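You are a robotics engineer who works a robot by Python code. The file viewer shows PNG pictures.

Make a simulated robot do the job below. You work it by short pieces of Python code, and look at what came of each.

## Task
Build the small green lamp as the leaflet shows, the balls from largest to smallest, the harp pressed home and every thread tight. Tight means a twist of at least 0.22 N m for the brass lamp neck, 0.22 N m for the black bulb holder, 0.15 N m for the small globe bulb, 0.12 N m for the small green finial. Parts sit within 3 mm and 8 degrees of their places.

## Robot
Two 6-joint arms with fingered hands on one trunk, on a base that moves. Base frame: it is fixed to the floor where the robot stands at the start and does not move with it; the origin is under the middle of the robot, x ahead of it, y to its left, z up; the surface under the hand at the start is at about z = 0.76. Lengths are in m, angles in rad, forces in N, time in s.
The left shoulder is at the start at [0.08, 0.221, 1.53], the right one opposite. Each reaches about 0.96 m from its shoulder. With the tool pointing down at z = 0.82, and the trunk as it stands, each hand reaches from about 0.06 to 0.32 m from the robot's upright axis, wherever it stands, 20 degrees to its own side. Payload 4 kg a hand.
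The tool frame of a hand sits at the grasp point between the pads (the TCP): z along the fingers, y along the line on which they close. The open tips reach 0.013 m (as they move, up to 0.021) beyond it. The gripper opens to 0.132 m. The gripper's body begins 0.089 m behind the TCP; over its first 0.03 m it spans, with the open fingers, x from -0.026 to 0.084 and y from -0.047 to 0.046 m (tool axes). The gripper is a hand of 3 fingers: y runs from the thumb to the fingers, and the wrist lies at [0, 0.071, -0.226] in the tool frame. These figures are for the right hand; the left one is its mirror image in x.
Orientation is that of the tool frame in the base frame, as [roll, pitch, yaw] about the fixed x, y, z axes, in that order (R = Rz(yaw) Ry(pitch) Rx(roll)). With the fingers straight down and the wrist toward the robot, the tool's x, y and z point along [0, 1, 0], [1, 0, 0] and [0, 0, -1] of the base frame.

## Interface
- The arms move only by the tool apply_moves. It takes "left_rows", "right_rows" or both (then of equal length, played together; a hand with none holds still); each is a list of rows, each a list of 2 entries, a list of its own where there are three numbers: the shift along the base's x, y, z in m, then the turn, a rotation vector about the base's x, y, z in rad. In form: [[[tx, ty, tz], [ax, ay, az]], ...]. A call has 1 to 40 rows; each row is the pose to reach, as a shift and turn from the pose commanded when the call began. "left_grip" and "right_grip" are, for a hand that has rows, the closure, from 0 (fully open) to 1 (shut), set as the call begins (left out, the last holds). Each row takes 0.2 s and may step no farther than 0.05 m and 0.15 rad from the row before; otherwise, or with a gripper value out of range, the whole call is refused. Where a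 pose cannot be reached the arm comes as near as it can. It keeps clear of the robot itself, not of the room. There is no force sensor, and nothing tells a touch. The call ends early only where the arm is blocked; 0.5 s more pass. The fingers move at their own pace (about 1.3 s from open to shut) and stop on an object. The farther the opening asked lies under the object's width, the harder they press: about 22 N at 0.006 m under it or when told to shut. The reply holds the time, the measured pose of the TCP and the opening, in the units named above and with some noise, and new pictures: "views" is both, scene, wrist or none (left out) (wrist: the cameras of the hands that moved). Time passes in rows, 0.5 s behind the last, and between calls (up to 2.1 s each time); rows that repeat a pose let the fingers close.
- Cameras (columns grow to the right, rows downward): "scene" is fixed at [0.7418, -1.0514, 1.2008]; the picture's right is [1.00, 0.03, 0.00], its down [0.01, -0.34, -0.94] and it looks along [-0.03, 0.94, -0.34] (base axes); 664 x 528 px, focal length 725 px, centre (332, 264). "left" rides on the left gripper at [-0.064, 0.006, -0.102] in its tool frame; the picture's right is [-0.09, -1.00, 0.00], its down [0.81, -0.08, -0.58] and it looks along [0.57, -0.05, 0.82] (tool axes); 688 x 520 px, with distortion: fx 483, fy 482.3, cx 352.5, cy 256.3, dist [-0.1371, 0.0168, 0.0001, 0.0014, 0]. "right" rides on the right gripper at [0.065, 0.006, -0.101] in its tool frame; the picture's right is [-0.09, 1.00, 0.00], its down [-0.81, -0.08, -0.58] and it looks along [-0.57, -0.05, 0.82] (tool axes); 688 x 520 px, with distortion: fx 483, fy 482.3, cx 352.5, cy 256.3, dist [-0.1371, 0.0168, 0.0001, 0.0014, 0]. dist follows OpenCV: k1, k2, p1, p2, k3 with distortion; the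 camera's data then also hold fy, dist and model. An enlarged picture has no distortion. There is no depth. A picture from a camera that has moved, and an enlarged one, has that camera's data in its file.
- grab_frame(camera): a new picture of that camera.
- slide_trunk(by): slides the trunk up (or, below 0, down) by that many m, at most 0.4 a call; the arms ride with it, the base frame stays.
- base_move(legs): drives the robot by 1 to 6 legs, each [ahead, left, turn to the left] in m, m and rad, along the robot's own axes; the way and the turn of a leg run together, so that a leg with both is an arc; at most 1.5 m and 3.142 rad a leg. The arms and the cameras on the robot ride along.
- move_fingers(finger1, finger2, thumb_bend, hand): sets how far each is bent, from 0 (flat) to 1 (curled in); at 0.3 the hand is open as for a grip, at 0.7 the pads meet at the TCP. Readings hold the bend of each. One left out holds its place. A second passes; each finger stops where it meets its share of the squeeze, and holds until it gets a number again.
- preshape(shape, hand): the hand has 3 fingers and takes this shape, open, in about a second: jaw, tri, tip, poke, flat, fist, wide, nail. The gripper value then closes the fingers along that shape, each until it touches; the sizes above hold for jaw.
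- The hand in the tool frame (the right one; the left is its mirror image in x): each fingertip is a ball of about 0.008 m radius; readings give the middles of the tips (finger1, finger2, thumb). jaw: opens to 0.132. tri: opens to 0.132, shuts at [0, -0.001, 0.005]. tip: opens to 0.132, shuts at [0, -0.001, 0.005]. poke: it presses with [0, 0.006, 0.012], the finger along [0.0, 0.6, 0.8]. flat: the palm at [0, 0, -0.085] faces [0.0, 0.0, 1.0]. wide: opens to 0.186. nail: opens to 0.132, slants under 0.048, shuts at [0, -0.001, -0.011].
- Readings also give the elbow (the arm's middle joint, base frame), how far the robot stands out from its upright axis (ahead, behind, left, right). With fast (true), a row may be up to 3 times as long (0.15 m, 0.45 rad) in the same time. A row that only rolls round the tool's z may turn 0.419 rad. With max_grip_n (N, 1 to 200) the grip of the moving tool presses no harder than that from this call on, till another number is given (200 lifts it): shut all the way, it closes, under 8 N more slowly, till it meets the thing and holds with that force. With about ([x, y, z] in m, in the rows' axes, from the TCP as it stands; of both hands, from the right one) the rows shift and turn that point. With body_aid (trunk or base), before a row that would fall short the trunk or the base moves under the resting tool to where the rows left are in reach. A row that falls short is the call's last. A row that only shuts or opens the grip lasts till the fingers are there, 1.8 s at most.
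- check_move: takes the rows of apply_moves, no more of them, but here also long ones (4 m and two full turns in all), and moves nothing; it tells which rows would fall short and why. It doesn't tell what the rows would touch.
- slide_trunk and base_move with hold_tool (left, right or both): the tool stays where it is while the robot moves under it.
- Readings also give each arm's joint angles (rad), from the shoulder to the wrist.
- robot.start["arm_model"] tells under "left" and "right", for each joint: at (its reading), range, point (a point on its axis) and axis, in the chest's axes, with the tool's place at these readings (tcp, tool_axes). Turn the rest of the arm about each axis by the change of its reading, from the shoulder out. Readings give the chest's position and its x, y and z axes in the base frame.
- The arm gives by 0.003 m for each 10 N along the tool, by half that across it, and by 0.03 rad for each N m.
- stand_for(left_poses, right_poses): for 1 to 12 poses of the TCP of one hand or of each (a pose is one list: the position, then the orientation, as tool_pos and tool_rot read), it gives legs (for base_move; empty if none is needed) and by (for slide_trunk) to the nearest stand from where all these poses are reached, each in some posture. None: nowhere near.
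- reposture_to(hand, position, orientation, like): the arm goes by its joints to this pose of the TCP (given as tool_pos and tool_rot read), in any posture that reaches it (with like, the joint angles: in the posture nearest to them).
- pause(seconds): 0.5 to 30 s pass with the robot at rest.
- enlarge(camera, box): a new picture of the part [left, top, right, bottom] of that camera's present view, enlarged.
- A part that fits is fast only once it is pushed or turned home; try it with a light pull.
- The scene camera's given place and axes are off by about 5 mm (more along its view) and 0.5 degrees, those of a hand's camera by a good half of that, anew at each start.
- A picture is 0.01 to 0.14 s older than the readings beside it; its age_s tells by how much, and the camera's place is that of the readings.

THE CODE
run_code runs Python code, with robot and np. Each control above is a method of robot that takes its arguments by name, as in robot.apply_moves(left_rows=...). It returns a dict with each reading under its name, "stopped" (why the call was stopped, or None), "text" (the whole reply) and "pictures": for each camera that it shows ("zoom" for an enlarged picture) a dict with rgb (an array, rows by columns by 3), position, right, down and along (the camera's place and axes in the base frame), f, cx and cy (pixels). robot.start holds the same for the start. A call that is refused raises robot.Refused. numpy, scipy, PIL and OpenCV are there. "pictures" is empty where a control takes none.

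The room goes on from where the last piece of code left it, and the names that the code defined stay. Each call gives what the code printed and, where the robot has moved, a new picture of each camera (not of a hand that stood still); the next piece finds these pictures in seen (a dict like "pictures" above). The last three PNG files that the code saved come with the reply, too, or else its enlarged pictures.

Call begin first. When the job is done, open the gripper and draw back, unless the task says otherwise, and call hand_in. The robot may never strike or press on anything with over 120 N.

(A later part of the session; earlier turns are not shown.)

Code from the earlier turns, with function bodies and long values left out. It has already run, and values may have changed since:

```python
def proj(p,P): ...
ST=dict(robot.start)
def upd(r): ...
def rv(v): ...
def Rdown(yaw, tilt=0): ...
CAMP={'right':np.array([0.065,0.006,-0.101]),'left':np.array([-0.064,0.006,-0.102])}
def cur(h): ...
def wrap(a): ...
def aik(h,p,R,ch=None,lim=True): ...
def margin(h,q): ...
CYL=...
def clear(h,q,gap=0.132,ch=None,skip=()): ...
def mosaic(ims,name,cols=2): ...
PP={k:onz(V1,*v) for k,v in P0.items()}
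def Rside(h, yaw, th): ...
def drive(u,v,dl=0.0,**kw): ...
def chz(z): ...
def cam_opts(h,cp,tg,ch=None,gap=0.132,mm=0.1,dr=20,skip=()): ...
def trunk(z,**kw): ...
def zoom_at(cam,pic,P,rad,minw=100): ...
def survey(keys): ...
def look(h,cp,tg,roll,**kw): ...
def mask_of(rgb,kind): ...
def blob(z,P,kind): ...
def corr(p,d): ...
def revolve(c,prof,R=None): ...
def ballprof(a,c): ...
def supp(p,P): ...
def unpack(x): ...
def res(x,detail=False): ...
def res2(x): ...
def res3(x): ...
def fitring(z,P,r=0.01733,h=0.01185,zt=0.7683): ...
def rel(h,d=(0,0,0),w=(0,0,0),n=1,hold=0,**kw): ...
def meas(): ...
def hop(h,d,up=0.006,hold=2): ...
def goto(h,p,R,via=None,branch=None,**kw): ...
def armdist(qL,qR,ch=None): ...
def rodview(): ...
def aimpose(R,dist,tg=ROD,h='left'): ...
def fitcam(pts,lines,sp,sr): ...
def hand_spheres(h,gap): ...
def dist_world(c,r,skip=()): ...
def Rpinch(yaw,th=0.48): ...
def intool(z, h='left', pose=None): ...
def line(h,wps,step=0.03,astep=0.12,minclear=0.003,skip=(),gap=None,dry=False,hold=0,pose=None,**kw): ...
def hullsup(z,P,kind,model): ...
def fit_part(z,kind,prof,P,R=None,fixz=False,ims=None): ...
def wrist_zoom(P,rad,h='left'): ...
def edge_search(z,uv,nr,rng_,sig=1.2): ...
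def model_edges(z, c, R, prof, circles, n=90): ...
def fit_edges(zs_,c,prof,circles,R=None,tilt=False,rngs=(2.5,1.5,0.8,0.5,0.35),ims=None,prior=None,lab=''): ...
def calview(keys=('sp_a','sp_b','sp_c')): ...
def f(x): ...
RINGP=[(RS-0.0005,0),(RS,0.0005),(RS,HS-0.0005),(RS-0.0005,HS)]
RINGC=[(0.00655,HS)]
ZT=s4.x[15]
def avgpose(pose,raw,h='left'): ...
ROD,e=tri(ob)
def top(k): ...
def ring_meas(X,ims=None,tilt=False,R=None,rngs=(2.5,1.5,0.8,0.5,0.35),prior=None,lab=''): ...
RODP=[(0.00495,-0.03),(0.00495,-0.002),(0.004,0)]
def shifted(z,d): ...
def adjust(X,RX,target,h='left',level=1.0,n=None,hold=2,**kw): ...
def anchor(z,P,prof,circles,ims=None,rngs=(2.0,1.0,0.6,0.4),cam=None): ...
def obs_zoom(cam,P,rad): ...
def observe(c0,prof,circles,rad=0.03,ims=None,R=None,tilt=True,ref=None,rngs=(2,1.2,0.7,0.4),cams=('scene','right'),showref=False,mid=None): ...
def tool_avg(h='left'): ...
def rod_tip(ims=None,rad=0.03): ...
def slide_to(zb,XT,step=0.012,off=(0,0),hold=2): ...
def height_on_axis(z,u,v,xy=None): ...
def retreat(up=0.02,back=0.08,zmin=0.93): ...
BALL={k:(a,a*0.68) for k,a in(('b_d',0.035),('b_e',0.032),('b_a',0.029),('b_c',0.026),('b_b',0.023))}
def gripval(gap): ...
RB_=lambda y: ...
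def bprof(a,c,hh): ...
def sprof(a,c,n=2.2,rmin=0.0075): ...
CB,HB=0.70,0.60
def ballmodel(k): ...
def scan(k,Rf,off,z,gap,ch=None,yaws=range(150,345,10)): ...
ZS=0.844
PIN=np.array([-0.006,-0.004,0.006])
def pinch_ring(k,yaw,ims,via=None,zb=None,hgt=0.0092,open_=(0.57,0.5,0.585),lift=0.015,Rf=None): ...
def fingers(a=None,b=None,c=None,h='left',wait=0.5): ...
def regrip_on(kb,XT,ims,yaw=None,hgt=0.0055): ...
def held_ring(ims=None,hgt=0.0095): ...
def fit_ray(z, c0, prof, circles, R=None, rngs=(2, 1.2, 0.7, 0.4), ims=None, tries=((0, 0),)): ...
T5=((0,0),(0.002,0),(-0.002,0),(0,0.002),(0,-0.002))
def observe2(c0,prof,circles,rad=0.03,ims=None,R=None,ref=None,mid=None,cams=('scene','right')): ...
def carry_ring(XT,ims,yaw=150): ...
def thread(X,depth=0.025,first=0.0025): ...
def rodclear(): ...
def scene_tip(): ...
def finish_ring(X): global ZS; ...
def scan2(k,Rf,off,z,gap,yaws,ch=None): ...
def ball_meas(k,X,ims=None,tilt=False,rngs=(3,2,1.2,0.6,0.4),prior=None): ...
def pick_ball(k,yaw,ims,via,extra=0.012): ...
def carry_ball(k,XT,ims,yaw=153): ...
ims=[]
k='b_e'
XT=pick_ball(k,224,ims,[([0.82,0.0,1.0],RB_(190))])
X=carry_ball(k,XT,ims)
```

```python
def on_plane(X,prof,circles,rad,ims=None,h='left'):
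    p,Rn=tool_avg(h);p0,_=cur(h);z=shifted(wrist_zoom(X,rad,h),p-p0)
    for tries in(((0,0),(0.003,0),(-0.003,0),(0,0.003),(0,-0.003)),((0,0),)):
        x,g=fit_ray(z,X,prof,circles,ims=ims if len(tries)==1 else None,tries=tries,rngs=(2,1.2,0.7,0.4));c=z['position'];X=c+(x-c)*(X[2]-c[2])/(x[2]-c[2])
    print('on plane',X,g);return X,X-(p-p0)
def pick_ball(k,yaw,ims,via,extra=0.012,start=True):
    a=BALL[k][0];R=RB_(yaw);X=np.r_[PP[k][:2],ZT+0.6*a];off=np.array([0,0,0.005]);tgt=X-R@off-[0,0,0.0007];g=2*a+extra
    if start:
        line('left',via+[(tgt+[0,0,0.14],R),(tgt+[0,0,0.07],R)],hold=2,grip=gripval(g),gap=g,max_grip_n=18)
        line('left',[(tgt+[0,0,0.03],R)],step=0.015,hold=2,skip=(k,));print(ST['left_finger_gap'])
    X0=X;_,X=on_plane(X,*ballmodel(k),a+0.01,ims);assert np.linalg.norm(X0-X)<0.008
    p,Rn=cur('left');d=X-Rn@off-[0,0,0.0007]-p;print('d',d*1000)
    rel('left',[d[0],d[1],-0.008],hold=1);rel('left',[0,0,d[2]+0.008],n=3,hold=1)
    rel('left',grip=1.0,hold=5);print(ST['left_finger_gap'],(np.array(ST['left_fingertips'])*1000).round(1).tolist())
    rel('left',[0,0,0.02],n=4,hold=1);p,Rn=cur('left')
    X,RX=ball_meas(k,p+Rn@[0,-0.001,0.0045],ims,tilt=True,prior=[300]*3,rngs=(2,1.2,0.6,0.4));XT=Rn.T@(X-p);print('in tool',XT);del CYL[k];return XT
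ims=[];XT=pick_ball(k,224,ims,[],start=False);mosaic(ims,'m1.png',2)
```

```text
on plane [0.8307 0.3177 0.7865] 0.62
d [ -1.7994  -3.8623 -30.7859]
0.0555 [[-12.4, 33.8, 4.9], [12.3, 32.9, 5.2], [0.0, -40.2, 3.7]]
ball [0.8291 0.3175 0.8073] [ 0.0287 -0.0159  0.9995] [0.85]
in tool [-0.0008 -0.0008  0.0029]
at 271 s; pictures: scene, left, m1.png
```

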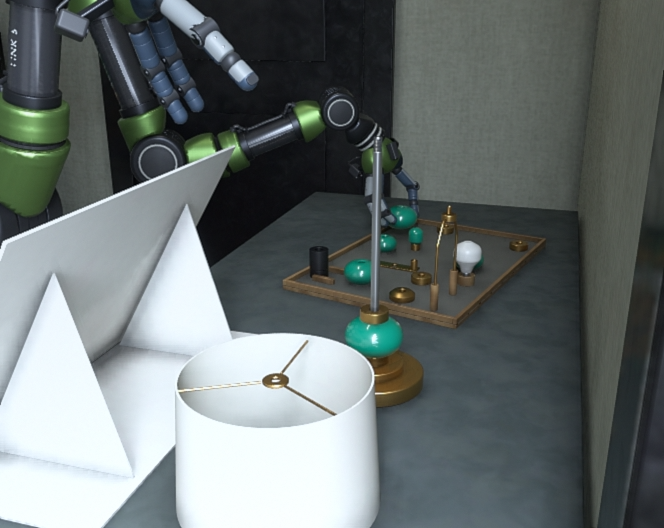

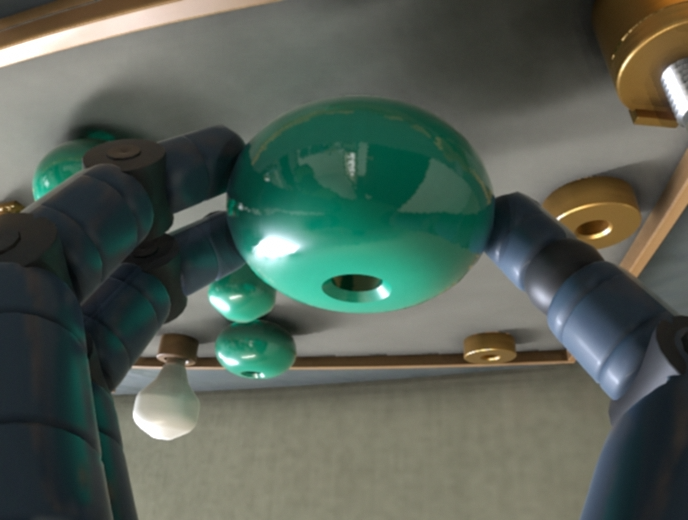

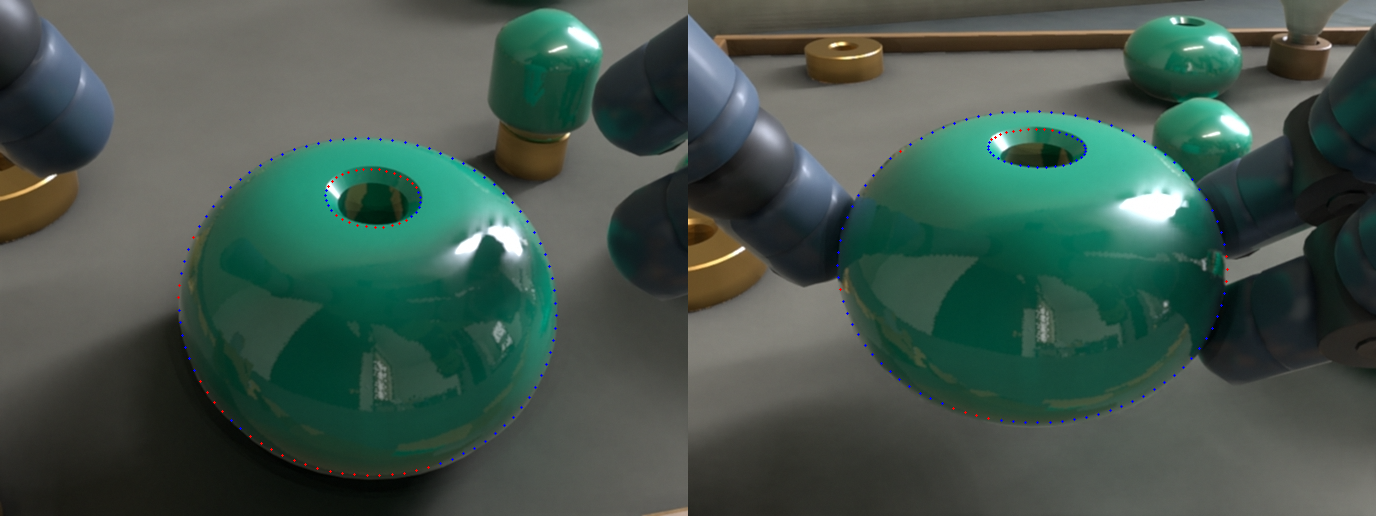

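```python
ims=[];X=carry_ball(k,XT,ims)
zs_=[anchor(obs_zoom(c,X,0.045),ROD,[(0.005,-0.06),(0.005,0.0)],[],cam=c) for c in('scene','right')]
def ball_tilt(k,X,zs_):
    a=BALL[k][0];A=[];b=[]
    for z in zs_:
        x,g=fit_ray(z,X,ballmodel(k)[0],[],tries=T5);hp=x+[0,0,HB*a];xh,g2=fit_ray(z,hp,[],[(0.0077,0)],rngs=(1.0,0.6,0.4),tries=((0,0),(0.001,0),(-0.001,0)))
        d=x-z['position'];n=np.array([-d[1],d[0],0]);n/=np.linalg.norm(n);A.append(n[:2]);b.append(n@(xh-hp)/(HB*a));print(g,g2,end='; ')
    t=np.linalg.solve(A,b);print('tilt',t);return t
t=ball_tilt(k,X,zs_);mosaic(ims,'m1.png',2)
```

```text
line 27 clear (0.032, 'rod') margin 0.29 arms 0.139
scene anchor -0.11 [0.43]; right anchor 0.19 [0.59]; part - ref [ 1.01 -1.19 26.68] z2 25.3 [0.68, 0.73]
scene anchor -0.10 [0.51]; right anchor 0.25 [0.69]; part - ref [ 0.87 -0.37 24.95] z2 23.6 [0.7, 0.71]
scene anchor -0.08 [0.34]; right anchor 0.25 [0.4]; 0.8 0.97; 0.6 0.97; tilt [ 0.0077 -0.0185]
at 278 s; pictures: scene, left, m1.png
```

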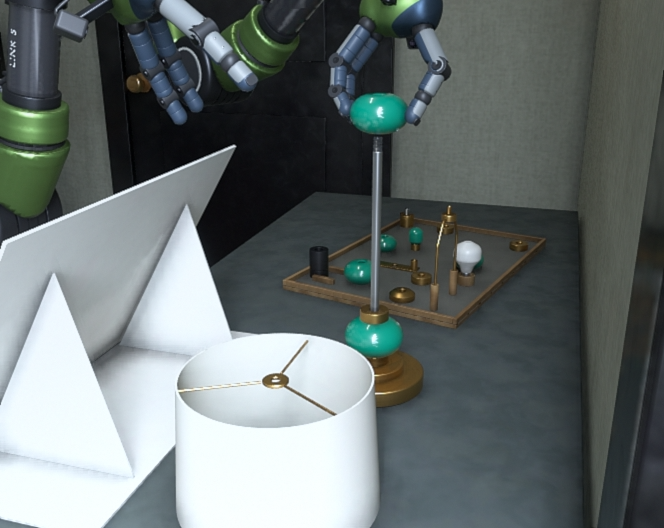

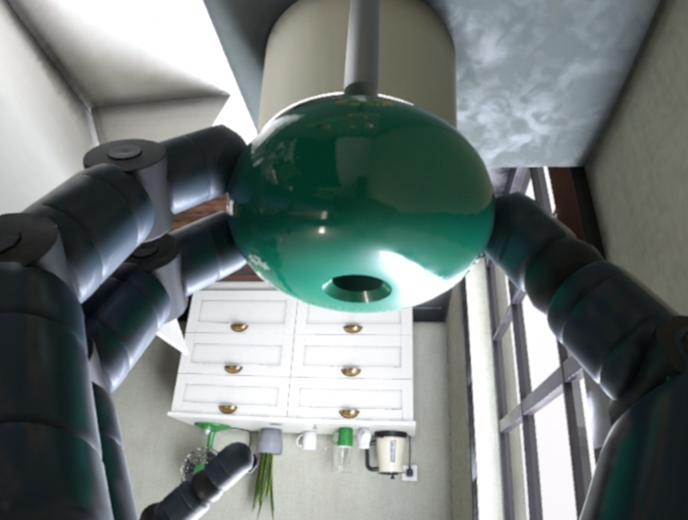

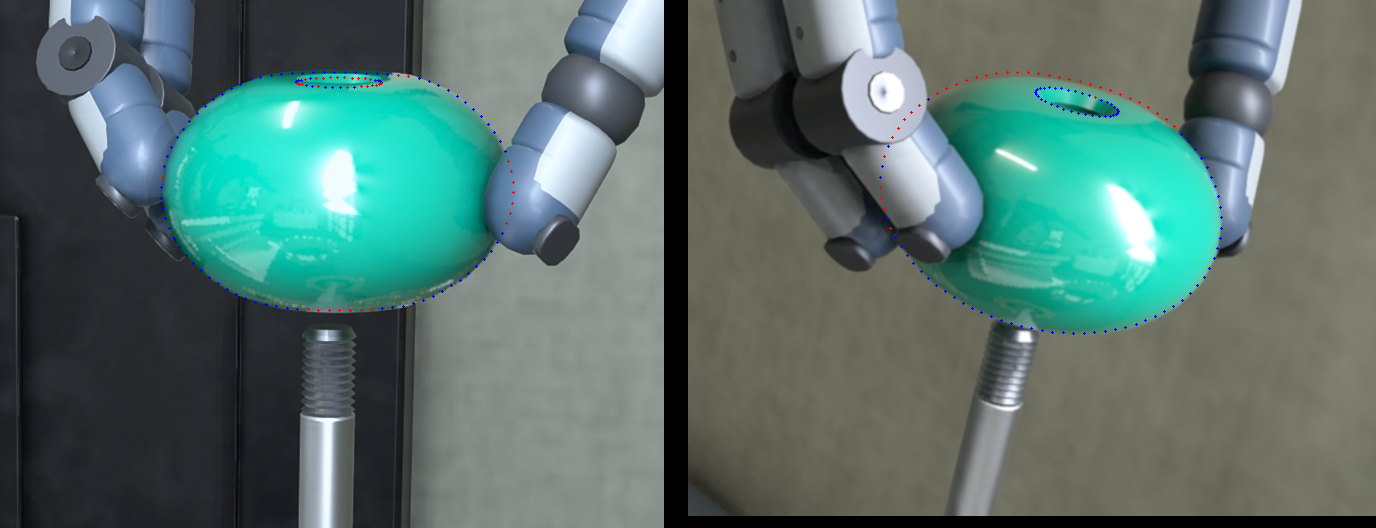

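```python
def lower_ball(k,X,XT,ims):
    global ZS
    a=BALL[k][0];hh=0.6*a;print('rod clearance',rodclear())
    p,Rn=tool_avg();print('hand est - seen',((p+Rn@XT-X)*1000).round(1))
    X=thread(X,2*hh+0.012,0.003);scene_tip()
    x,g=fit_ray(obs_zoom('scene',X,0.048),X,*ballmodel(k),tries=T5);print('on rod',((x-X)*1000).round(1),g);assert abs(x[2]-X[2])<0.004
    zend=ZS+hh+0.005;n=max(1,int(np.ceil((X[2]-zend)/0.065)))
    if X[2]-zend>0.003:
        for zb in np.linspace(X[2],zend,n+1)[1:]: slide_to(zb,XT,step=0.01);scene_tip()
    p,Rn=cur('left');X=np.r_[ROD[:2],(p+Rn@XT)[2]];X,g=fit_ray(obs_zoom('scene',X,0.048),X,*ballmodel(k),tries=T5,ims=ims);gap=X[2]-hh-ZS;print('gap',gap,g);assert -0.003<gap<0.012
    rel('left',[0,0,-gap+0.0005],n=2,hold=1);rel('left',grip=gripval(2*a+0.022),hold=3);retreat(up=0.03)
    X=np.r_[ROD[:2],ZS+hh];X,g=fit_ray(obs_zoom('scene',X,0.048),X,*ballmodel(k),tries=T5,ims=ims);print('seated',X,X[2]-hh-ZS,g)
    ZS=X[2]+hh;CYL['stack'][3]=ZS;scene_tip()
ims=[];lower_ball(k,X,XT,ims);mosaic(ims,'m1.png',2)
for kk in('sp_b','sp_d','sp_e'): print(kk);scan2(kk,Rpinch,PIN,ZT+0.0095,0.047,range(160,340,10))
```

```text
rod clearance 0.011
hand est - seen [-0.1  0.8  0.8]
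None
tip [-0.11  0.02  0.07] 0.67
on rod [-0.4  0.2  0.5] 0.83
slide [  1.1856  -2.6918 -52.1482]
now [ -0.0871  -0.8784 983.8148] (0.083, 'board')
tip [ 0.05 -0.04 -0.11] 0.83
slide [  0.0871   0.8784 -52.1432]
now [  1.0129   0.1216 930.9148] (0.06, 'board')
tip [ 0.45 -0.05 -0.19] 0.74
slide [ -1.0129  -0.1216 -50.1382]
now [  1.6144   0.3418 880.5148] (0.012, 'stack')
tip [ 0.45 -0.06 -0.2 ] 0.71
gap 0.0038760728820922408 0.65
line 8 clear (0.045, 'board') margin 0.17 arms 0.159
seated [ 0.7644 -0.2563  0.8763] 0.00048134832715251985 0.75
tip [ 0.41 -0.05 -0.19] 0.82
sp_b
160 (-0.006, 'bulb') m 0.05 | 170 (0.004, 'bulb') m 0.27 | 180 (0.011, 'b_a') m 0.49 | 190 (0.007, 'b_a') m 0.72 | 200 (0.007, 'b_a') m 0.88 | 210 (0.009, 'b_a') m 0.82 | 220 (0.014, 'b_a') m 0.73 | 230 (0.012, 'saddle1') m 0.63 | 240 (0.007, 'saddle1') m 0.53 | 250 (0.004, 'saddle1') m 0.42 | 260 (0.003, 'saddle1') m 0.31 | 270 (0.004, 'saddle1') m 0.21 | 280 (0.0, 'harp') m 0.12 | 290 (-0.002, 'harp') m 0.04 | 
sp_d
190 (-0.005, 'rim') m 0.11 | 200 (-0.008, 'rim') m 0.34 | 210 (-0.008, 'rim') m 0.58 | 220 (-0.008, 'rim') m 0.82 | 230 (-0.008, 'rim') m 0.92 | 240 (-0.008, 'rim') m 0.84 | 250 (-0.008, 'rim') m 0.75 | 260 (-0.008, 'rim') m 0.65 | 270 (-0.008, 'rim') m 0.54 | 280 (-0.006, 'rim') m 0.44 | 290 (-0.003, 'rim') m 0.34 | 300 (0.001, 'rim') m 0.25 | 310 (0.006, 'rim') m 0.19 | 320 (0.005, 'rim') m 0.16 | 
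sp_e
230 (0.008, 'rim') m 0.28 |
at 291 s; pictures: scene, left, m1.png
```

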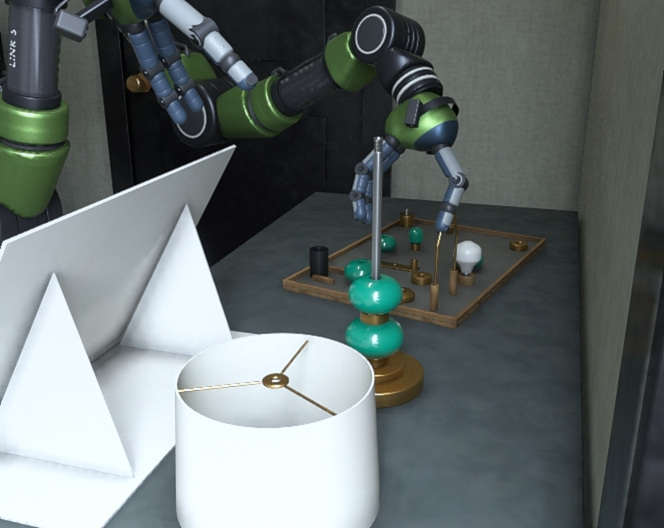

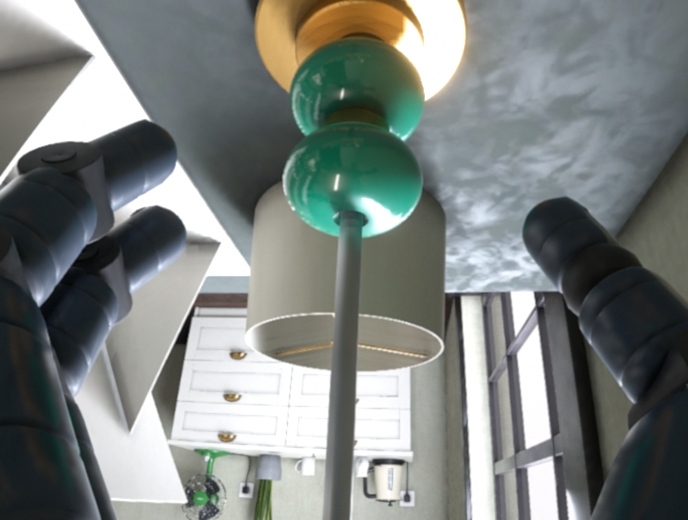

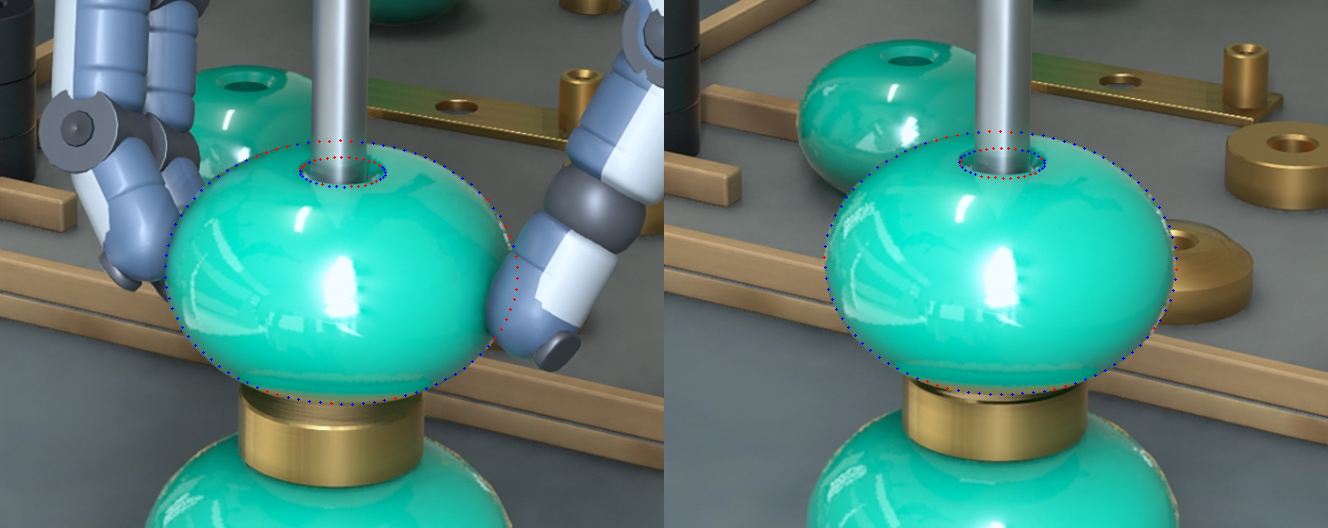

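```python
def update_rod():
    global ROD
    z=obs_zoom('scene',ROD,0.025);x,g=fit_ray(z,ROD,RODP,[(0.004,0)],tries=T5);x=x-np.array([0,0.02,0.06])/1000;c=z['position']
    n=c+(x-c)*(ROD[2]-c[2])/(x[2]-c[2]);print('rod moved',((n-ROD)*1000).round(2),g);assert g>0.6 and np.linalg.norm(n-ROD)<0.006
    ROD=n
    for kk in('rod','base','base2','stack'): CYL[kk][:2]=ROD[:2]
update_rod()
def pinch_ring(k,yaw,ims,via=None,zb=None,hgt=0.0092,open_=(0.56,0.5,0.56),lift=0.015,Rf=None,minclear=0.003):
    R=(Rf or Rpinch)(np.radians(yaw));X=np.r_[PP[k][:2],ZT if zb is None else zb];tgt=X+[0,0,hgt]-R@PIN
    line('left',(via or [])+[(tgt+[0,0,0.12],R),(tgt+[0,0,0.06],R)],hold=1,max_grip_n=10)
    fingers(*open_)
    line('left',[(tgt+[0,0,0.016],R)],step=0.015,hold=2,skip=(k,),minclear=minclear)
    X,_=ring_meas(X,rngs=(4,2.5,1.5,0.8,0.5,0.35));p,Rn=cur('left');d=X+[0,0,hgt]-Rn@PIN-p;print('d',d*1000);assert np.linalg.norm(d[:2])<0.005 and abs(X[2]-ZT)<0.003
    rel('left',d,n=2,hold=2)
    X,_=ring_meas(X,ims);p,Rn=cur('left');d=X+[0,0,hgt]-Rn@PIN-p;print('err',d*1000)
    if np.abs(d).max()>0.0011: rel('left',d,hold=2);X,_=ring_meas(X);p,Rn=cur('left');print('err',(X+[0,0,hgt]-Rn@PIN-p)*1000)
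    fingers(0.72,None,0.72,wait=0.5)
    rel('left',[0,0,lift],n=4,hold=1);print((np.array(ST['left_fingertips'])*1000).round(1).tolist())
    XT,RT=held_ring(ims,0.011);print('in tool',XT);assert np.linalg.norm(XT-[-0.01,-0.002,0.017])<0.008;del CYL[k];return XT,RT
PIN=np.array([-0.0055,-0.002,0.006])
ims=[];XT,RT=pinch_ring('sp_b',220,ims,via=[([0.80,-0.02,1.02],Rpinch(np.radians(190)))])
XT,RT=regrip_on('b_a',XT,ims,yaw=228);print(XT);mosaic(ims,'m1.png',2)
```

```text
rod moved [ 0.36 -1.55  0.  ] 0.83
line 17 clear (0.03, 'harp') margin 0.28 arms 0.221
tips [[-11.3, 31.5, 5.6], [11.4, 41.2, 6.2], [0.2, -33.3, 3.4]] [0.55, 0.5, 0.56]
line 3 clear (0.022, 'b_a') margin 0.64 arms 0.312
ring [0.8494 0.0706 0.7674] [-0.  0.  1.] [0.94]
d [  1.5042   0.7809 -17.112 ]
ring [0.8489 0.0712 0.7677] [-0.  0.  1.] [0.98]
err [-0.1093 -0.8713 -1.0776]
tips [[-10.9, 17.1, 6.2], [11.4, 41.2, 6.2], [0.7, -30.4, 5.5]] [0.64, 0.5, 0.6]
[[-11.8, 16.6, 6.9], [11.4, 41.2, 6.2], [0.0, -30.7, 7.7]]
ring [0.8524 0.0731 0.7764] [0. 0. 1.] [0.47]
ring [0.8507 0.0737 0.7774] [0.0744 0.0303 0.9968] [0.94]
in tool [-0.0101 -0.0052  0.0186]
line 10 clear (0.037, 'bulb') margin 0.35 arms 0.279
d [-1.1172  0.4644 -9.4883]
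tips [[-12.6, 30.6, 6.1], [11.4, 41.2, 6.2], [-0.3, -31.8, 4.3]] [0.56, 0.5, 0.56]
ring [0.7496 0.0652 0.8041] [-0.  0.  1.] [0.94]
d [ 2.37    1.7191 -6.0552]
ring [0.7499 0.0639 0.8038] [-0. -0.  1.] [0.94]
err [-0.4082 -0.2993 -0.4379]
tips [[-12.2, 26.9, 7.3], [11.4, 41.2, 6.2], [0.5, -18.8, 4.7]] [0.59, 0.5, 0.65]
[[-12.200000000000001, 26.9, 7.3], [11.4, 41.2, 6.2], [0.5, -18.8, 4.7]]
ring [0.7449 0.0587 0.818 ] [-0. -0.  1.] [0.53]
ring [0.7459 0.0587 0.8174] [-0.0463 -0.0415  0.9981] [0.91]
[-0.0091  0.0036  0.0117]
at 311 s; pictures: scene, left, m1.png
```

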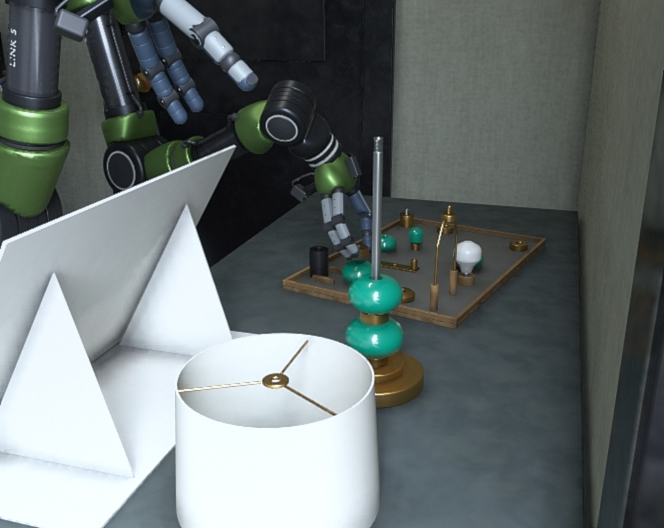

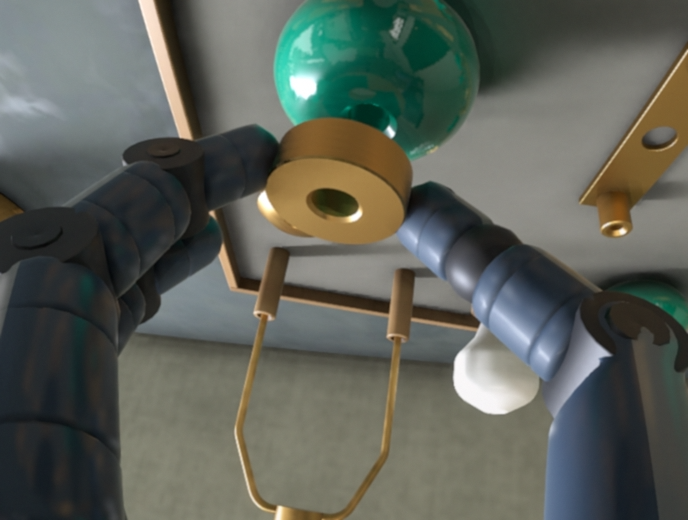

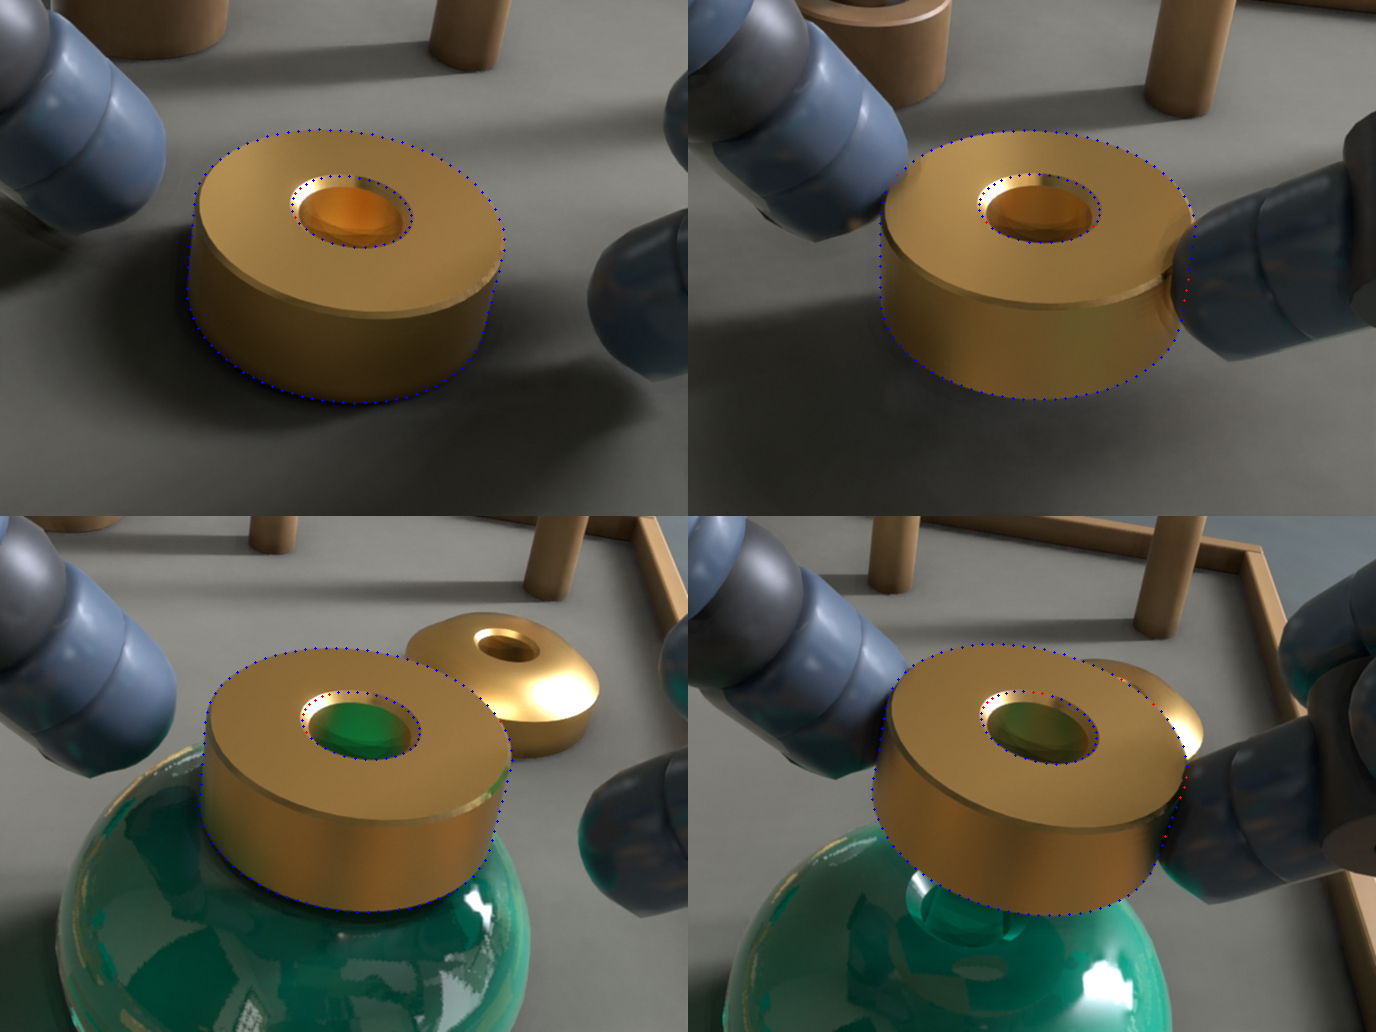

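```python
def slide_to(zb,XT,step=0.012,off=(0,0),hold=2,gain=0.7):
    p,Rn=tool_avg();X=p+Rn@XT;d=np.r_[(ROD[:2]+off-X[:2])*gain,zb-X[2]]
    n=max(2,int(np.ceil(abs(d[2])/step)));rows=[[[d[0]*min(1,2*i/n),d[1]*min(1,2*i/n),d[2]*i/n],[0,0,0]] for i in range(1,n+1)]
    r=upd(robot.apply_moves(left_rows=rows+[rows[-1]]*hold))
    if r['stopped']: print('STOPPED',r['stopped'])
    p,Rn=tool_avg();print('now',((p+Rn@XT-[ROD[0],ROD[1],0])*1000).round(1),clear('left',ST['left_joint angles'],ST['left_finger_gap'],skip=('rod','base','base2','table','stack')))
def lower_ring(X,XT,ims):
    print('rod clearance',rodclear());assert rodclear()>0.004
    X=thread(X,0.028)
    p,Rn=cur('left');X,RX=ring_meas(p+Rn@XT,None,tilt=True,rngs=(1.5,1.0,0.6,0.4,0.3));assert np.linalg.norm(Rn.T@(X-p)-XT)<0.003;XT=Rn.T@(X-p)
    zend=ZS+0.004;n=max(1,int(np.ceil((X[2]-zend)/0.07)))
    for zb in np.linspace(X[2],zend,n+1)[1:]: slide_to(zb,XT);scene_tip()
    p,Rn=cur('left');X,g=fit_ray(obs_zoom('scene',np.r_[ROD[:2],ZS],0.035),np.r_[ROD[:2],(p+Rn@XT)[2]],RINGP,RINGC,ims=ims,tries=T5);print(X,g);assert -0.002<X[2]-ZS<0.009
    finish_ring(X);update_rod();ims.append(obs_zoom('scene',np.r_[ROD[:2],ZS-0.01],0.05)['rgb'])
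ims=[];X,XT=carry_ring(XT,ims);lower_ring(X,XT,ims);mosaic(ims,'m1.png',2)
scan2('b_a',lambda y:Rside('left',y,0.47),np.array([0,0,0.005]),ZT+0.017,0.07,range(200,300,10))
```

```text
line 22 clear (0.015, 'rod') margin 0.20 arms 0.145
ring [ 0.7623 -0.2592  1.0714] [-0.0502  0.0389  0.998 ] [0.94]
scene anchor -0.04 [0.26]; right anchor -0.87 [0.36]; part - ref [-1.45 -1.48 11.55] z2 9.9 [0.67, 0.74]
scene anchor -0.01 [0.36]; right anchor -0.71 [0.57]; part - ref [1.37 0.5  3.32] z2 2.1 [0.82, 0.73]
rod clearance 0.015
None
ring [ 0.7636 -0.2578  1.0328] [0.0054 0.0076 1.    ] [0.9]
now [ -0.2   1.7 965.8] (0.084, 'board')
tip [-0.02  0.02  0.07] 0.82
now [ -0.9   0.2 902.7] (0.057, 'board')
tip [-0.05  0.02  0.07] 0.82
[ 0.7639 -0.2585  0.902 ] 0.71
tips [[-12.1, 35.9, 6.2], [11.3, 43.9, 6.2], [0.2, -36.9, 4.1]] [0.53, 0.48, 0.53]
line 8 clear (0.059, 'board') margin 0.39 arms 0.153
seated at [ 0.764  -0.2578  0.8963] 0.82
rod moved [-0.   -0.14  0.  ] 0.79
200 (-0.011, 'holder') m 0.74 | 210 (-0.005, 'rim') m 0.73 | 220 (-0.0, 'rim') m 0.73 | 230 (0.007, 'rim') m 0.66 | 240 (0.014, 'rim') m 0.53 | 250 (0.015, 'rim') m 0.40 | 260 (0.014, 'rim') m 0.26 | 270 (0.012, 'rim') m 0.14 | 280 (0.006, 'rim') m 0.02 |
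at 328 s; pictures: scene, left, m1.png
```

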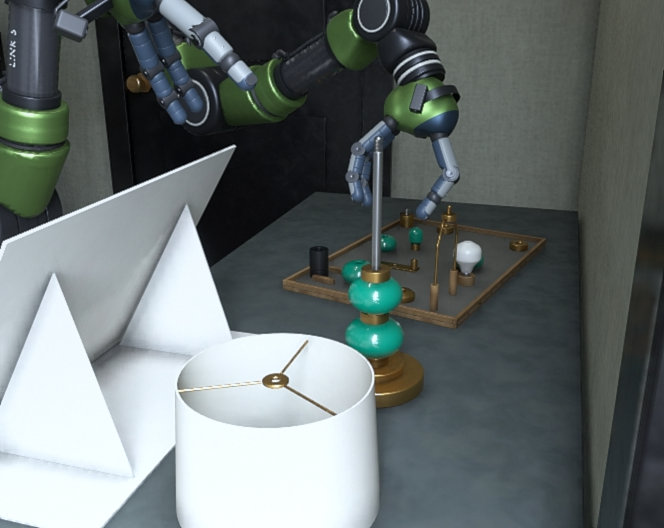

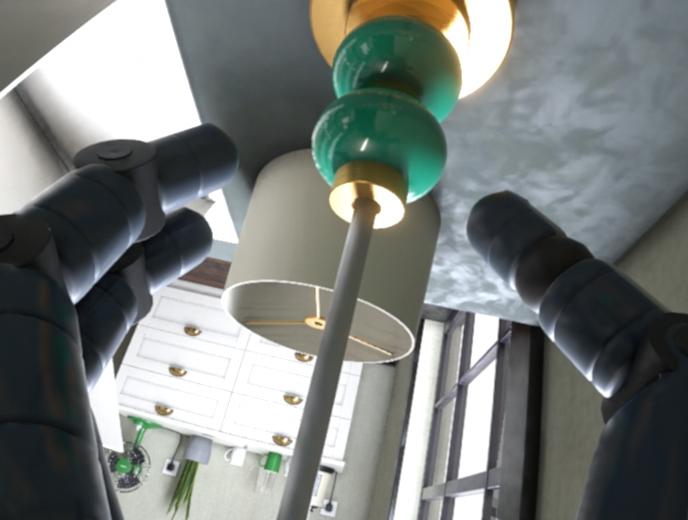

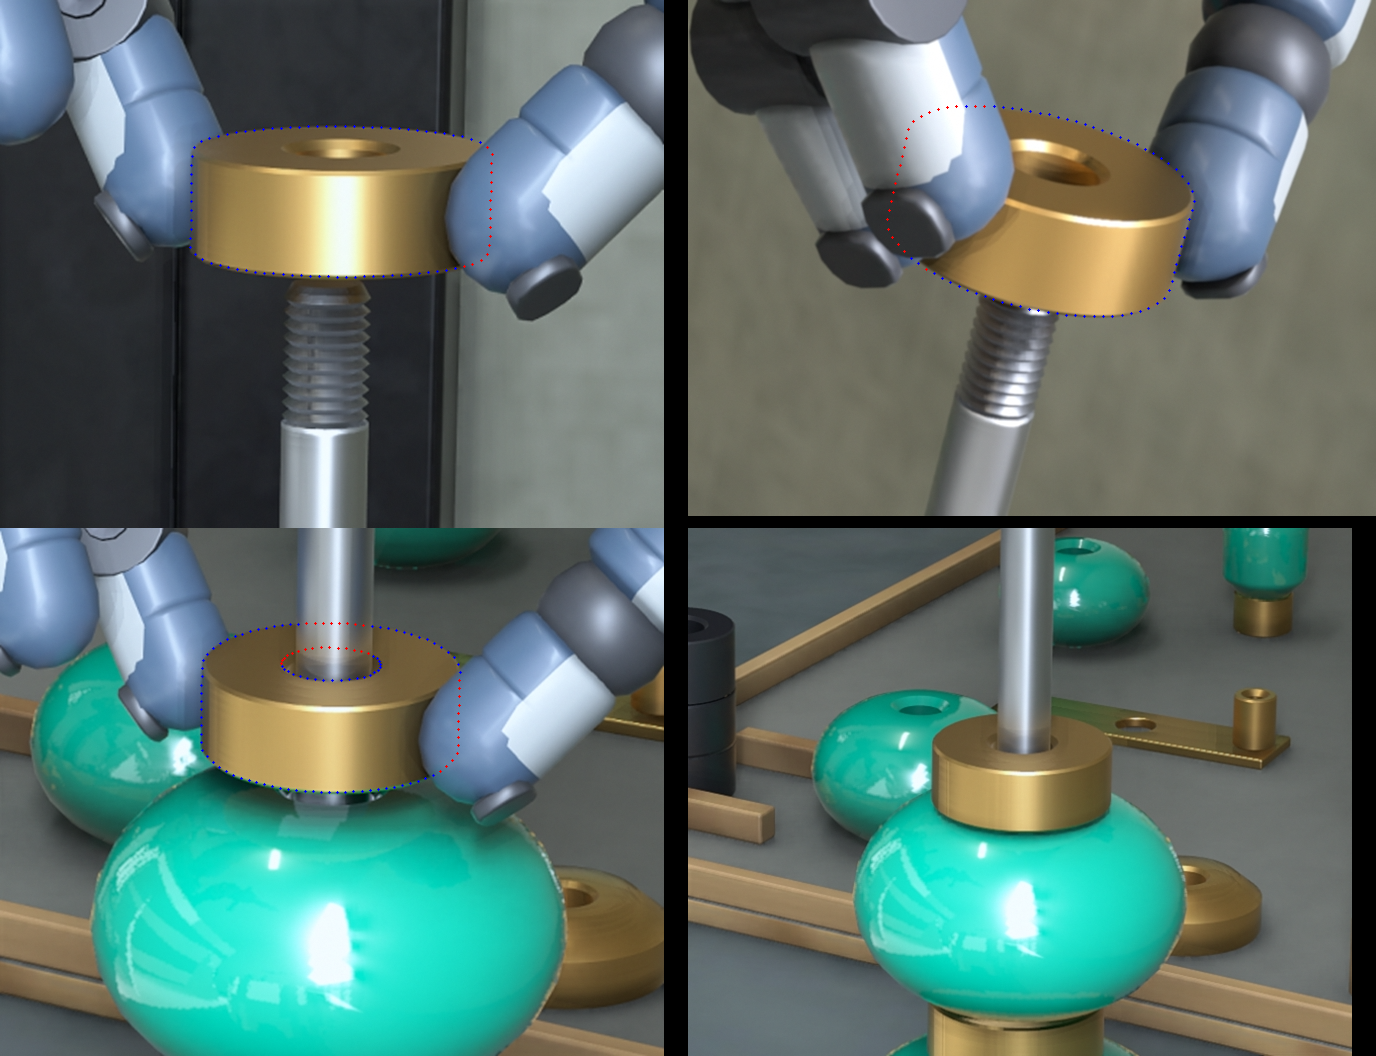

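```python
HB=0.615
k='b_a';PP[k][:2]=[0.746,0.0595];CYL[k][:2]=PP[k][:2]
ims=[];XT=pick_ball(k,247,ims,[([0.78,-0.04,1.02],RB_(195))],extra=0.016);X=carry_ball(k,XT,ims)
zs_=[anchor(obs_zoom(c,X,0.045),ROD,[(0.005,-0.06),(0.005,0.0)],[],cam=c) for c in('scene','right')];t=ball_tilt(k,X,zs_)
mosaic(ims,'m1.png',2)
```

```text
line 17 clear (0.037, 'b_a') margin 0.15 arms 0.202
line 3 clear (0.028, 'rim') margin 0.32 arms 0.247
0.0739
on plane [0.7476 0.0625 0.7847] 0.9
d [  1.8084   4.7348 -29.4296]
0.0496 [[-12.3, 33.8, 4.3], [12.0, 32.7, 5.0], [0.0, -32.8, 4.0]]
ball [0.7472 0.0605 0.8047] [ 0.0257 -0.0061  0.9997] [0.9]
in tool [0.0007 0.0012 0.006 ]
line 26 clear (0.029, 'rod') margin 0.14 arms 0.144
scene anchor 0.03 [0.46]; right anchor -0.41 [0.61]; part - ref [-0.77  1.6  26.8 ] z2 25.7 [0.81, 0.86]
scene anchor 0.10 [0.43]; right anchor -0.78 [0.72]; part - ref [-0.29  0.43 21.95] z2 20.9 [0.81, 0.81]
scene anchor 0.05 [0.32]; right anchor -0.23 [0.49]; 0.87 0.72; 0.66 1.0; tilt [-0.0122 -0.0415]
at 347 s; pictures: scene, left, m1.png
```

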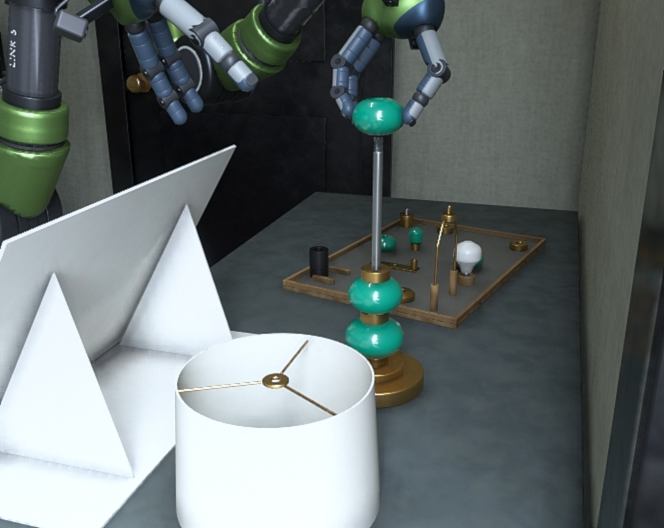

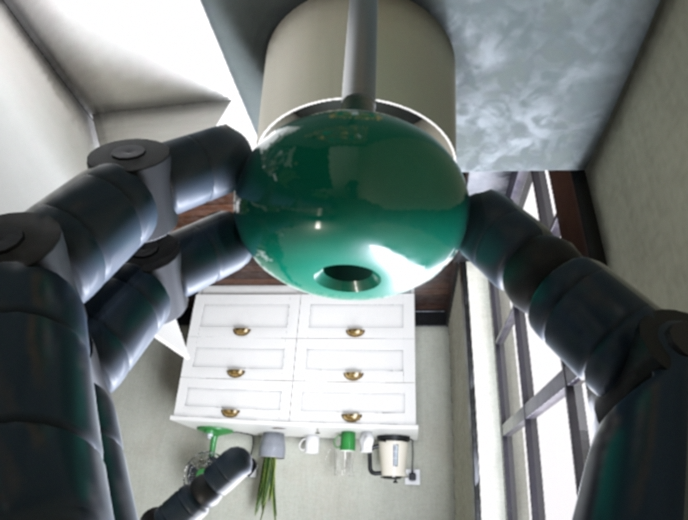

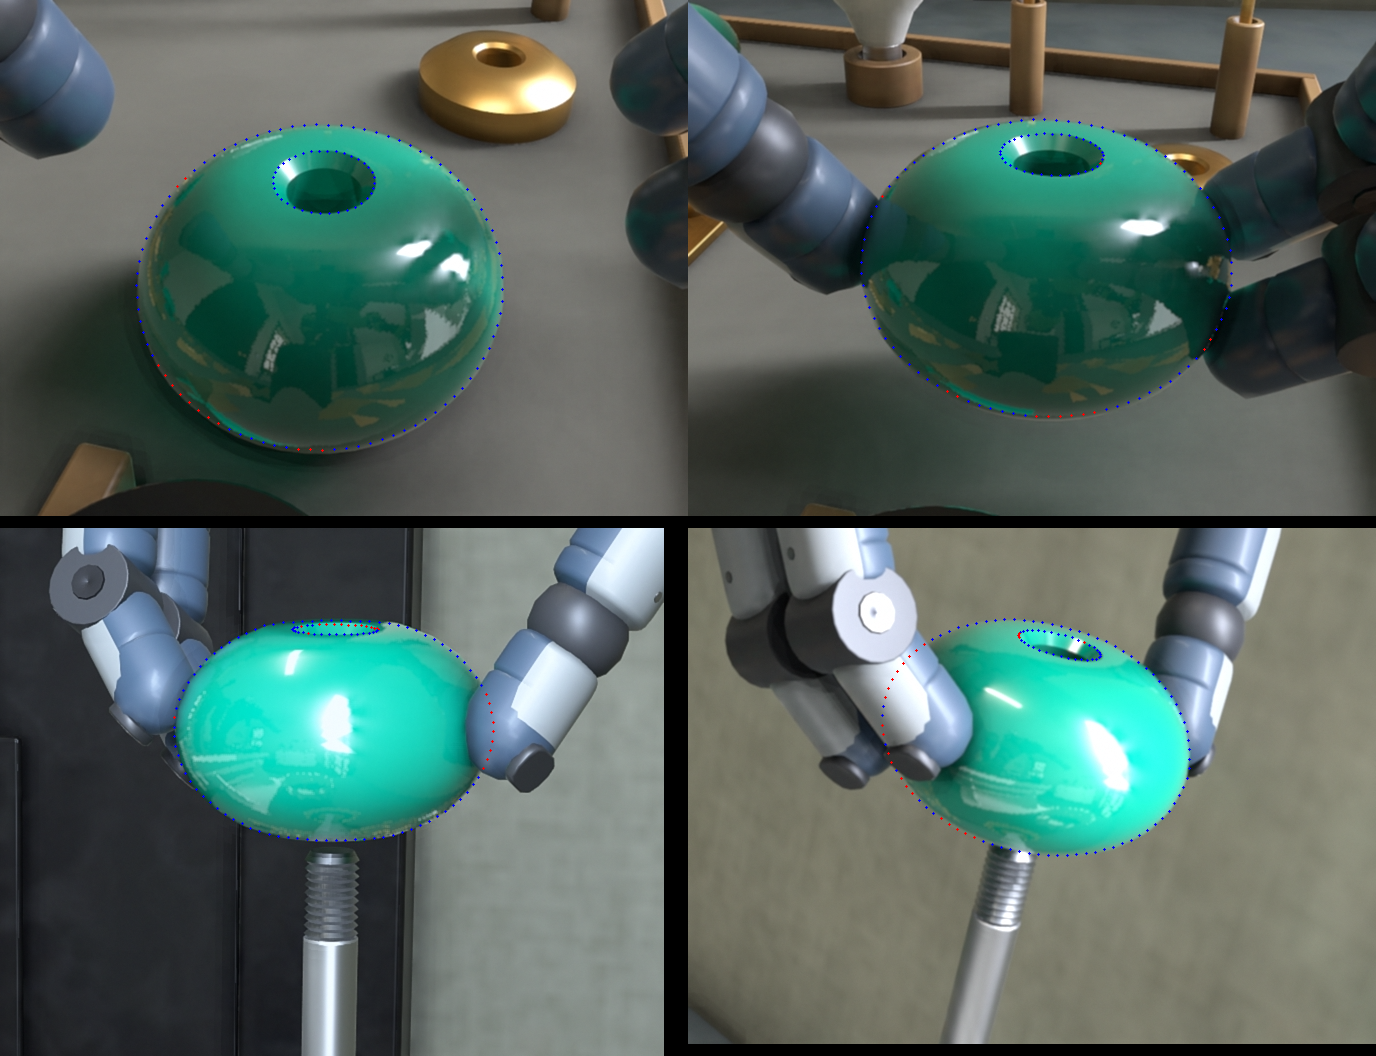

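```python
def level_ball(k,X,t):
    hh=HB*BALL[k][0];RX=rv([-t[1],t[0],0]);adjust(X,RX,ROD+[0,0,hh+0.004]);return observe2(ROD+[0,0,hh+0.004],*ballmodel(k),rad=0.048)
def lower_ball(k,X,XT,ims):
    global ZS
    a=BALL[k][0];hh=HB*a;print('rod clearance',rodclear())
    p,Rn=tool_avg();off=(p+Rn@XT-X)[:2]*0.6;print('hand est - seen',((p+Rn@XT-X)*1000).round(1))
    zend=ZS+hh+0.005
    X=thread(X,min(2*hh+0.012,X[2]-zend-0.004),0.003);scene_tip()
    x,g=fit_ray(obs_zoom('scene',X,0.048),X,*ballmodel(k),tries=T5);print('on rod',((x-X)*1000).round(1),g);assert abs(x[2]-X[2])<0.004
    n=max(1,int(np.ceil((X[2]-zend)/0.065)))
    if X[2]-zend>0.004:
        for zb in np.linspace(X[2],zend,n+1)[1:]: slide_to(zb,XT,step=0.01,off=off);scene_tip()
    p,Rn=cur('left');X=np.r_[ROD[:2],(p+Rn@XT)[2]];X,g=fit_ray(obs_zoom('scene',X,0.048),X,*ballmodel(k),tries=T5,ims=ims);gap=X[2]-hh-ZS;print('gap',gap,g);assert -0.003<gap<0.012
    rel('left',[0,0,-gap+0.0005],n=2,hold=1);rel('left',grip=gripval(2*a+0.022),hold=3);retreat(up=0.03);update_rod()
    X=np.r_[ROD[:2],ZS+hh];X,g=fit_ray(obs_zoom('scene',X,0.048),X,*ballmodel(k),tries=T5,ims=ims);print('seated',X,X[2]-hh-ZS,g)
    ZS=X[2]+hh;CYL['stack'][3]=ZS
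X=level_ball(k,X,[-0.01,-0.03]);ims=[];lower_ball(k,X,XT,ims);mosaic(ims,'m1.png',2)
for kk in('sp_d','sp_e'):
    print(kk);scan2(kk,Rpinch,PIN,ZT+0.0095,0.047,range(160,345,10));scan2(kk,Rdown,np.array([0,0,0.005]),ZT+0.0095,0.047,range(160,345,10))
```

```text
scene anchor 0.00 [0.48]; right anchor -0.32 [0.67]; part - ref [-0.39 -0.08 21.78] z2 20.8 [0.83, 0.77]
rod clearance 0.0151
hand est - seen [0.1 0.4 0.9]
None
tip [0.07 0.04 0.11] 0.63
on rod [ 0.4 -0.1 -0.2] 0.83
now [ -0.9   0.  980.8] (0.084, 'board')
tip [0.07 0.04 0.1 ] 0.82
now [ -0.    0.2 932.3] (0.064, 'board')
tip [0.11 0.03 0.06] 0.75
gap 0.0048963792732278355 0.76
line 8 clear (0.069, 'board') margin 0.20 arms 0.159
rod moved [ 0.07 -0.01  0.  ] 0.81
seated [ 0.7644 -0.2581  0.9264] 0.00027041446243825096 0.79
sp_d
190 (-0.007, 'rim') m 0.11 | 200 (-0.009, 'rim') m 0.34 | 210 (-0.009, 'rim') m 0.58 | 220 (-0.008, 'rim') m 0.82 | 230 (-0.007, 'rim') m 0.92 | 240 (-0.007, 'rim') m 0.85 | 250 (-0.008, 'rim') m 0.76 | 260 (-0.009, 'rim') m 0.65 | 270 (-0.009, 'rim') m 0.55 | 280 (-0.007, 'rim') m 0.44 | 290 (-0.003, 'rim') m 0.34 | 300 (0.001, 'rim') m 0.26 | 310 (0.006, 'rim') m 0.19 | 320 (0.005, 'rim') m 0.17 | 
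200 (-0.009, 'rim') m 0.16 | 210 (-0.009, 'rim') m 0.38 | 220 (-0.008, 'rim') m 0.58 | 230 (-0.006, 'rim') m 0.78 | 240 (-0.006, 'rim') m 0.72 | 250 (-0.006, 'rim') m 0.64 | 260 (-0.008, 'rim') m 0.57 | 270 (-0.009, 'rim') m 0.50 | 280 (-0.009, 'rim') m 0.41 | 
sp_e
at 359 s; pictures: scene, left, m1.png
```

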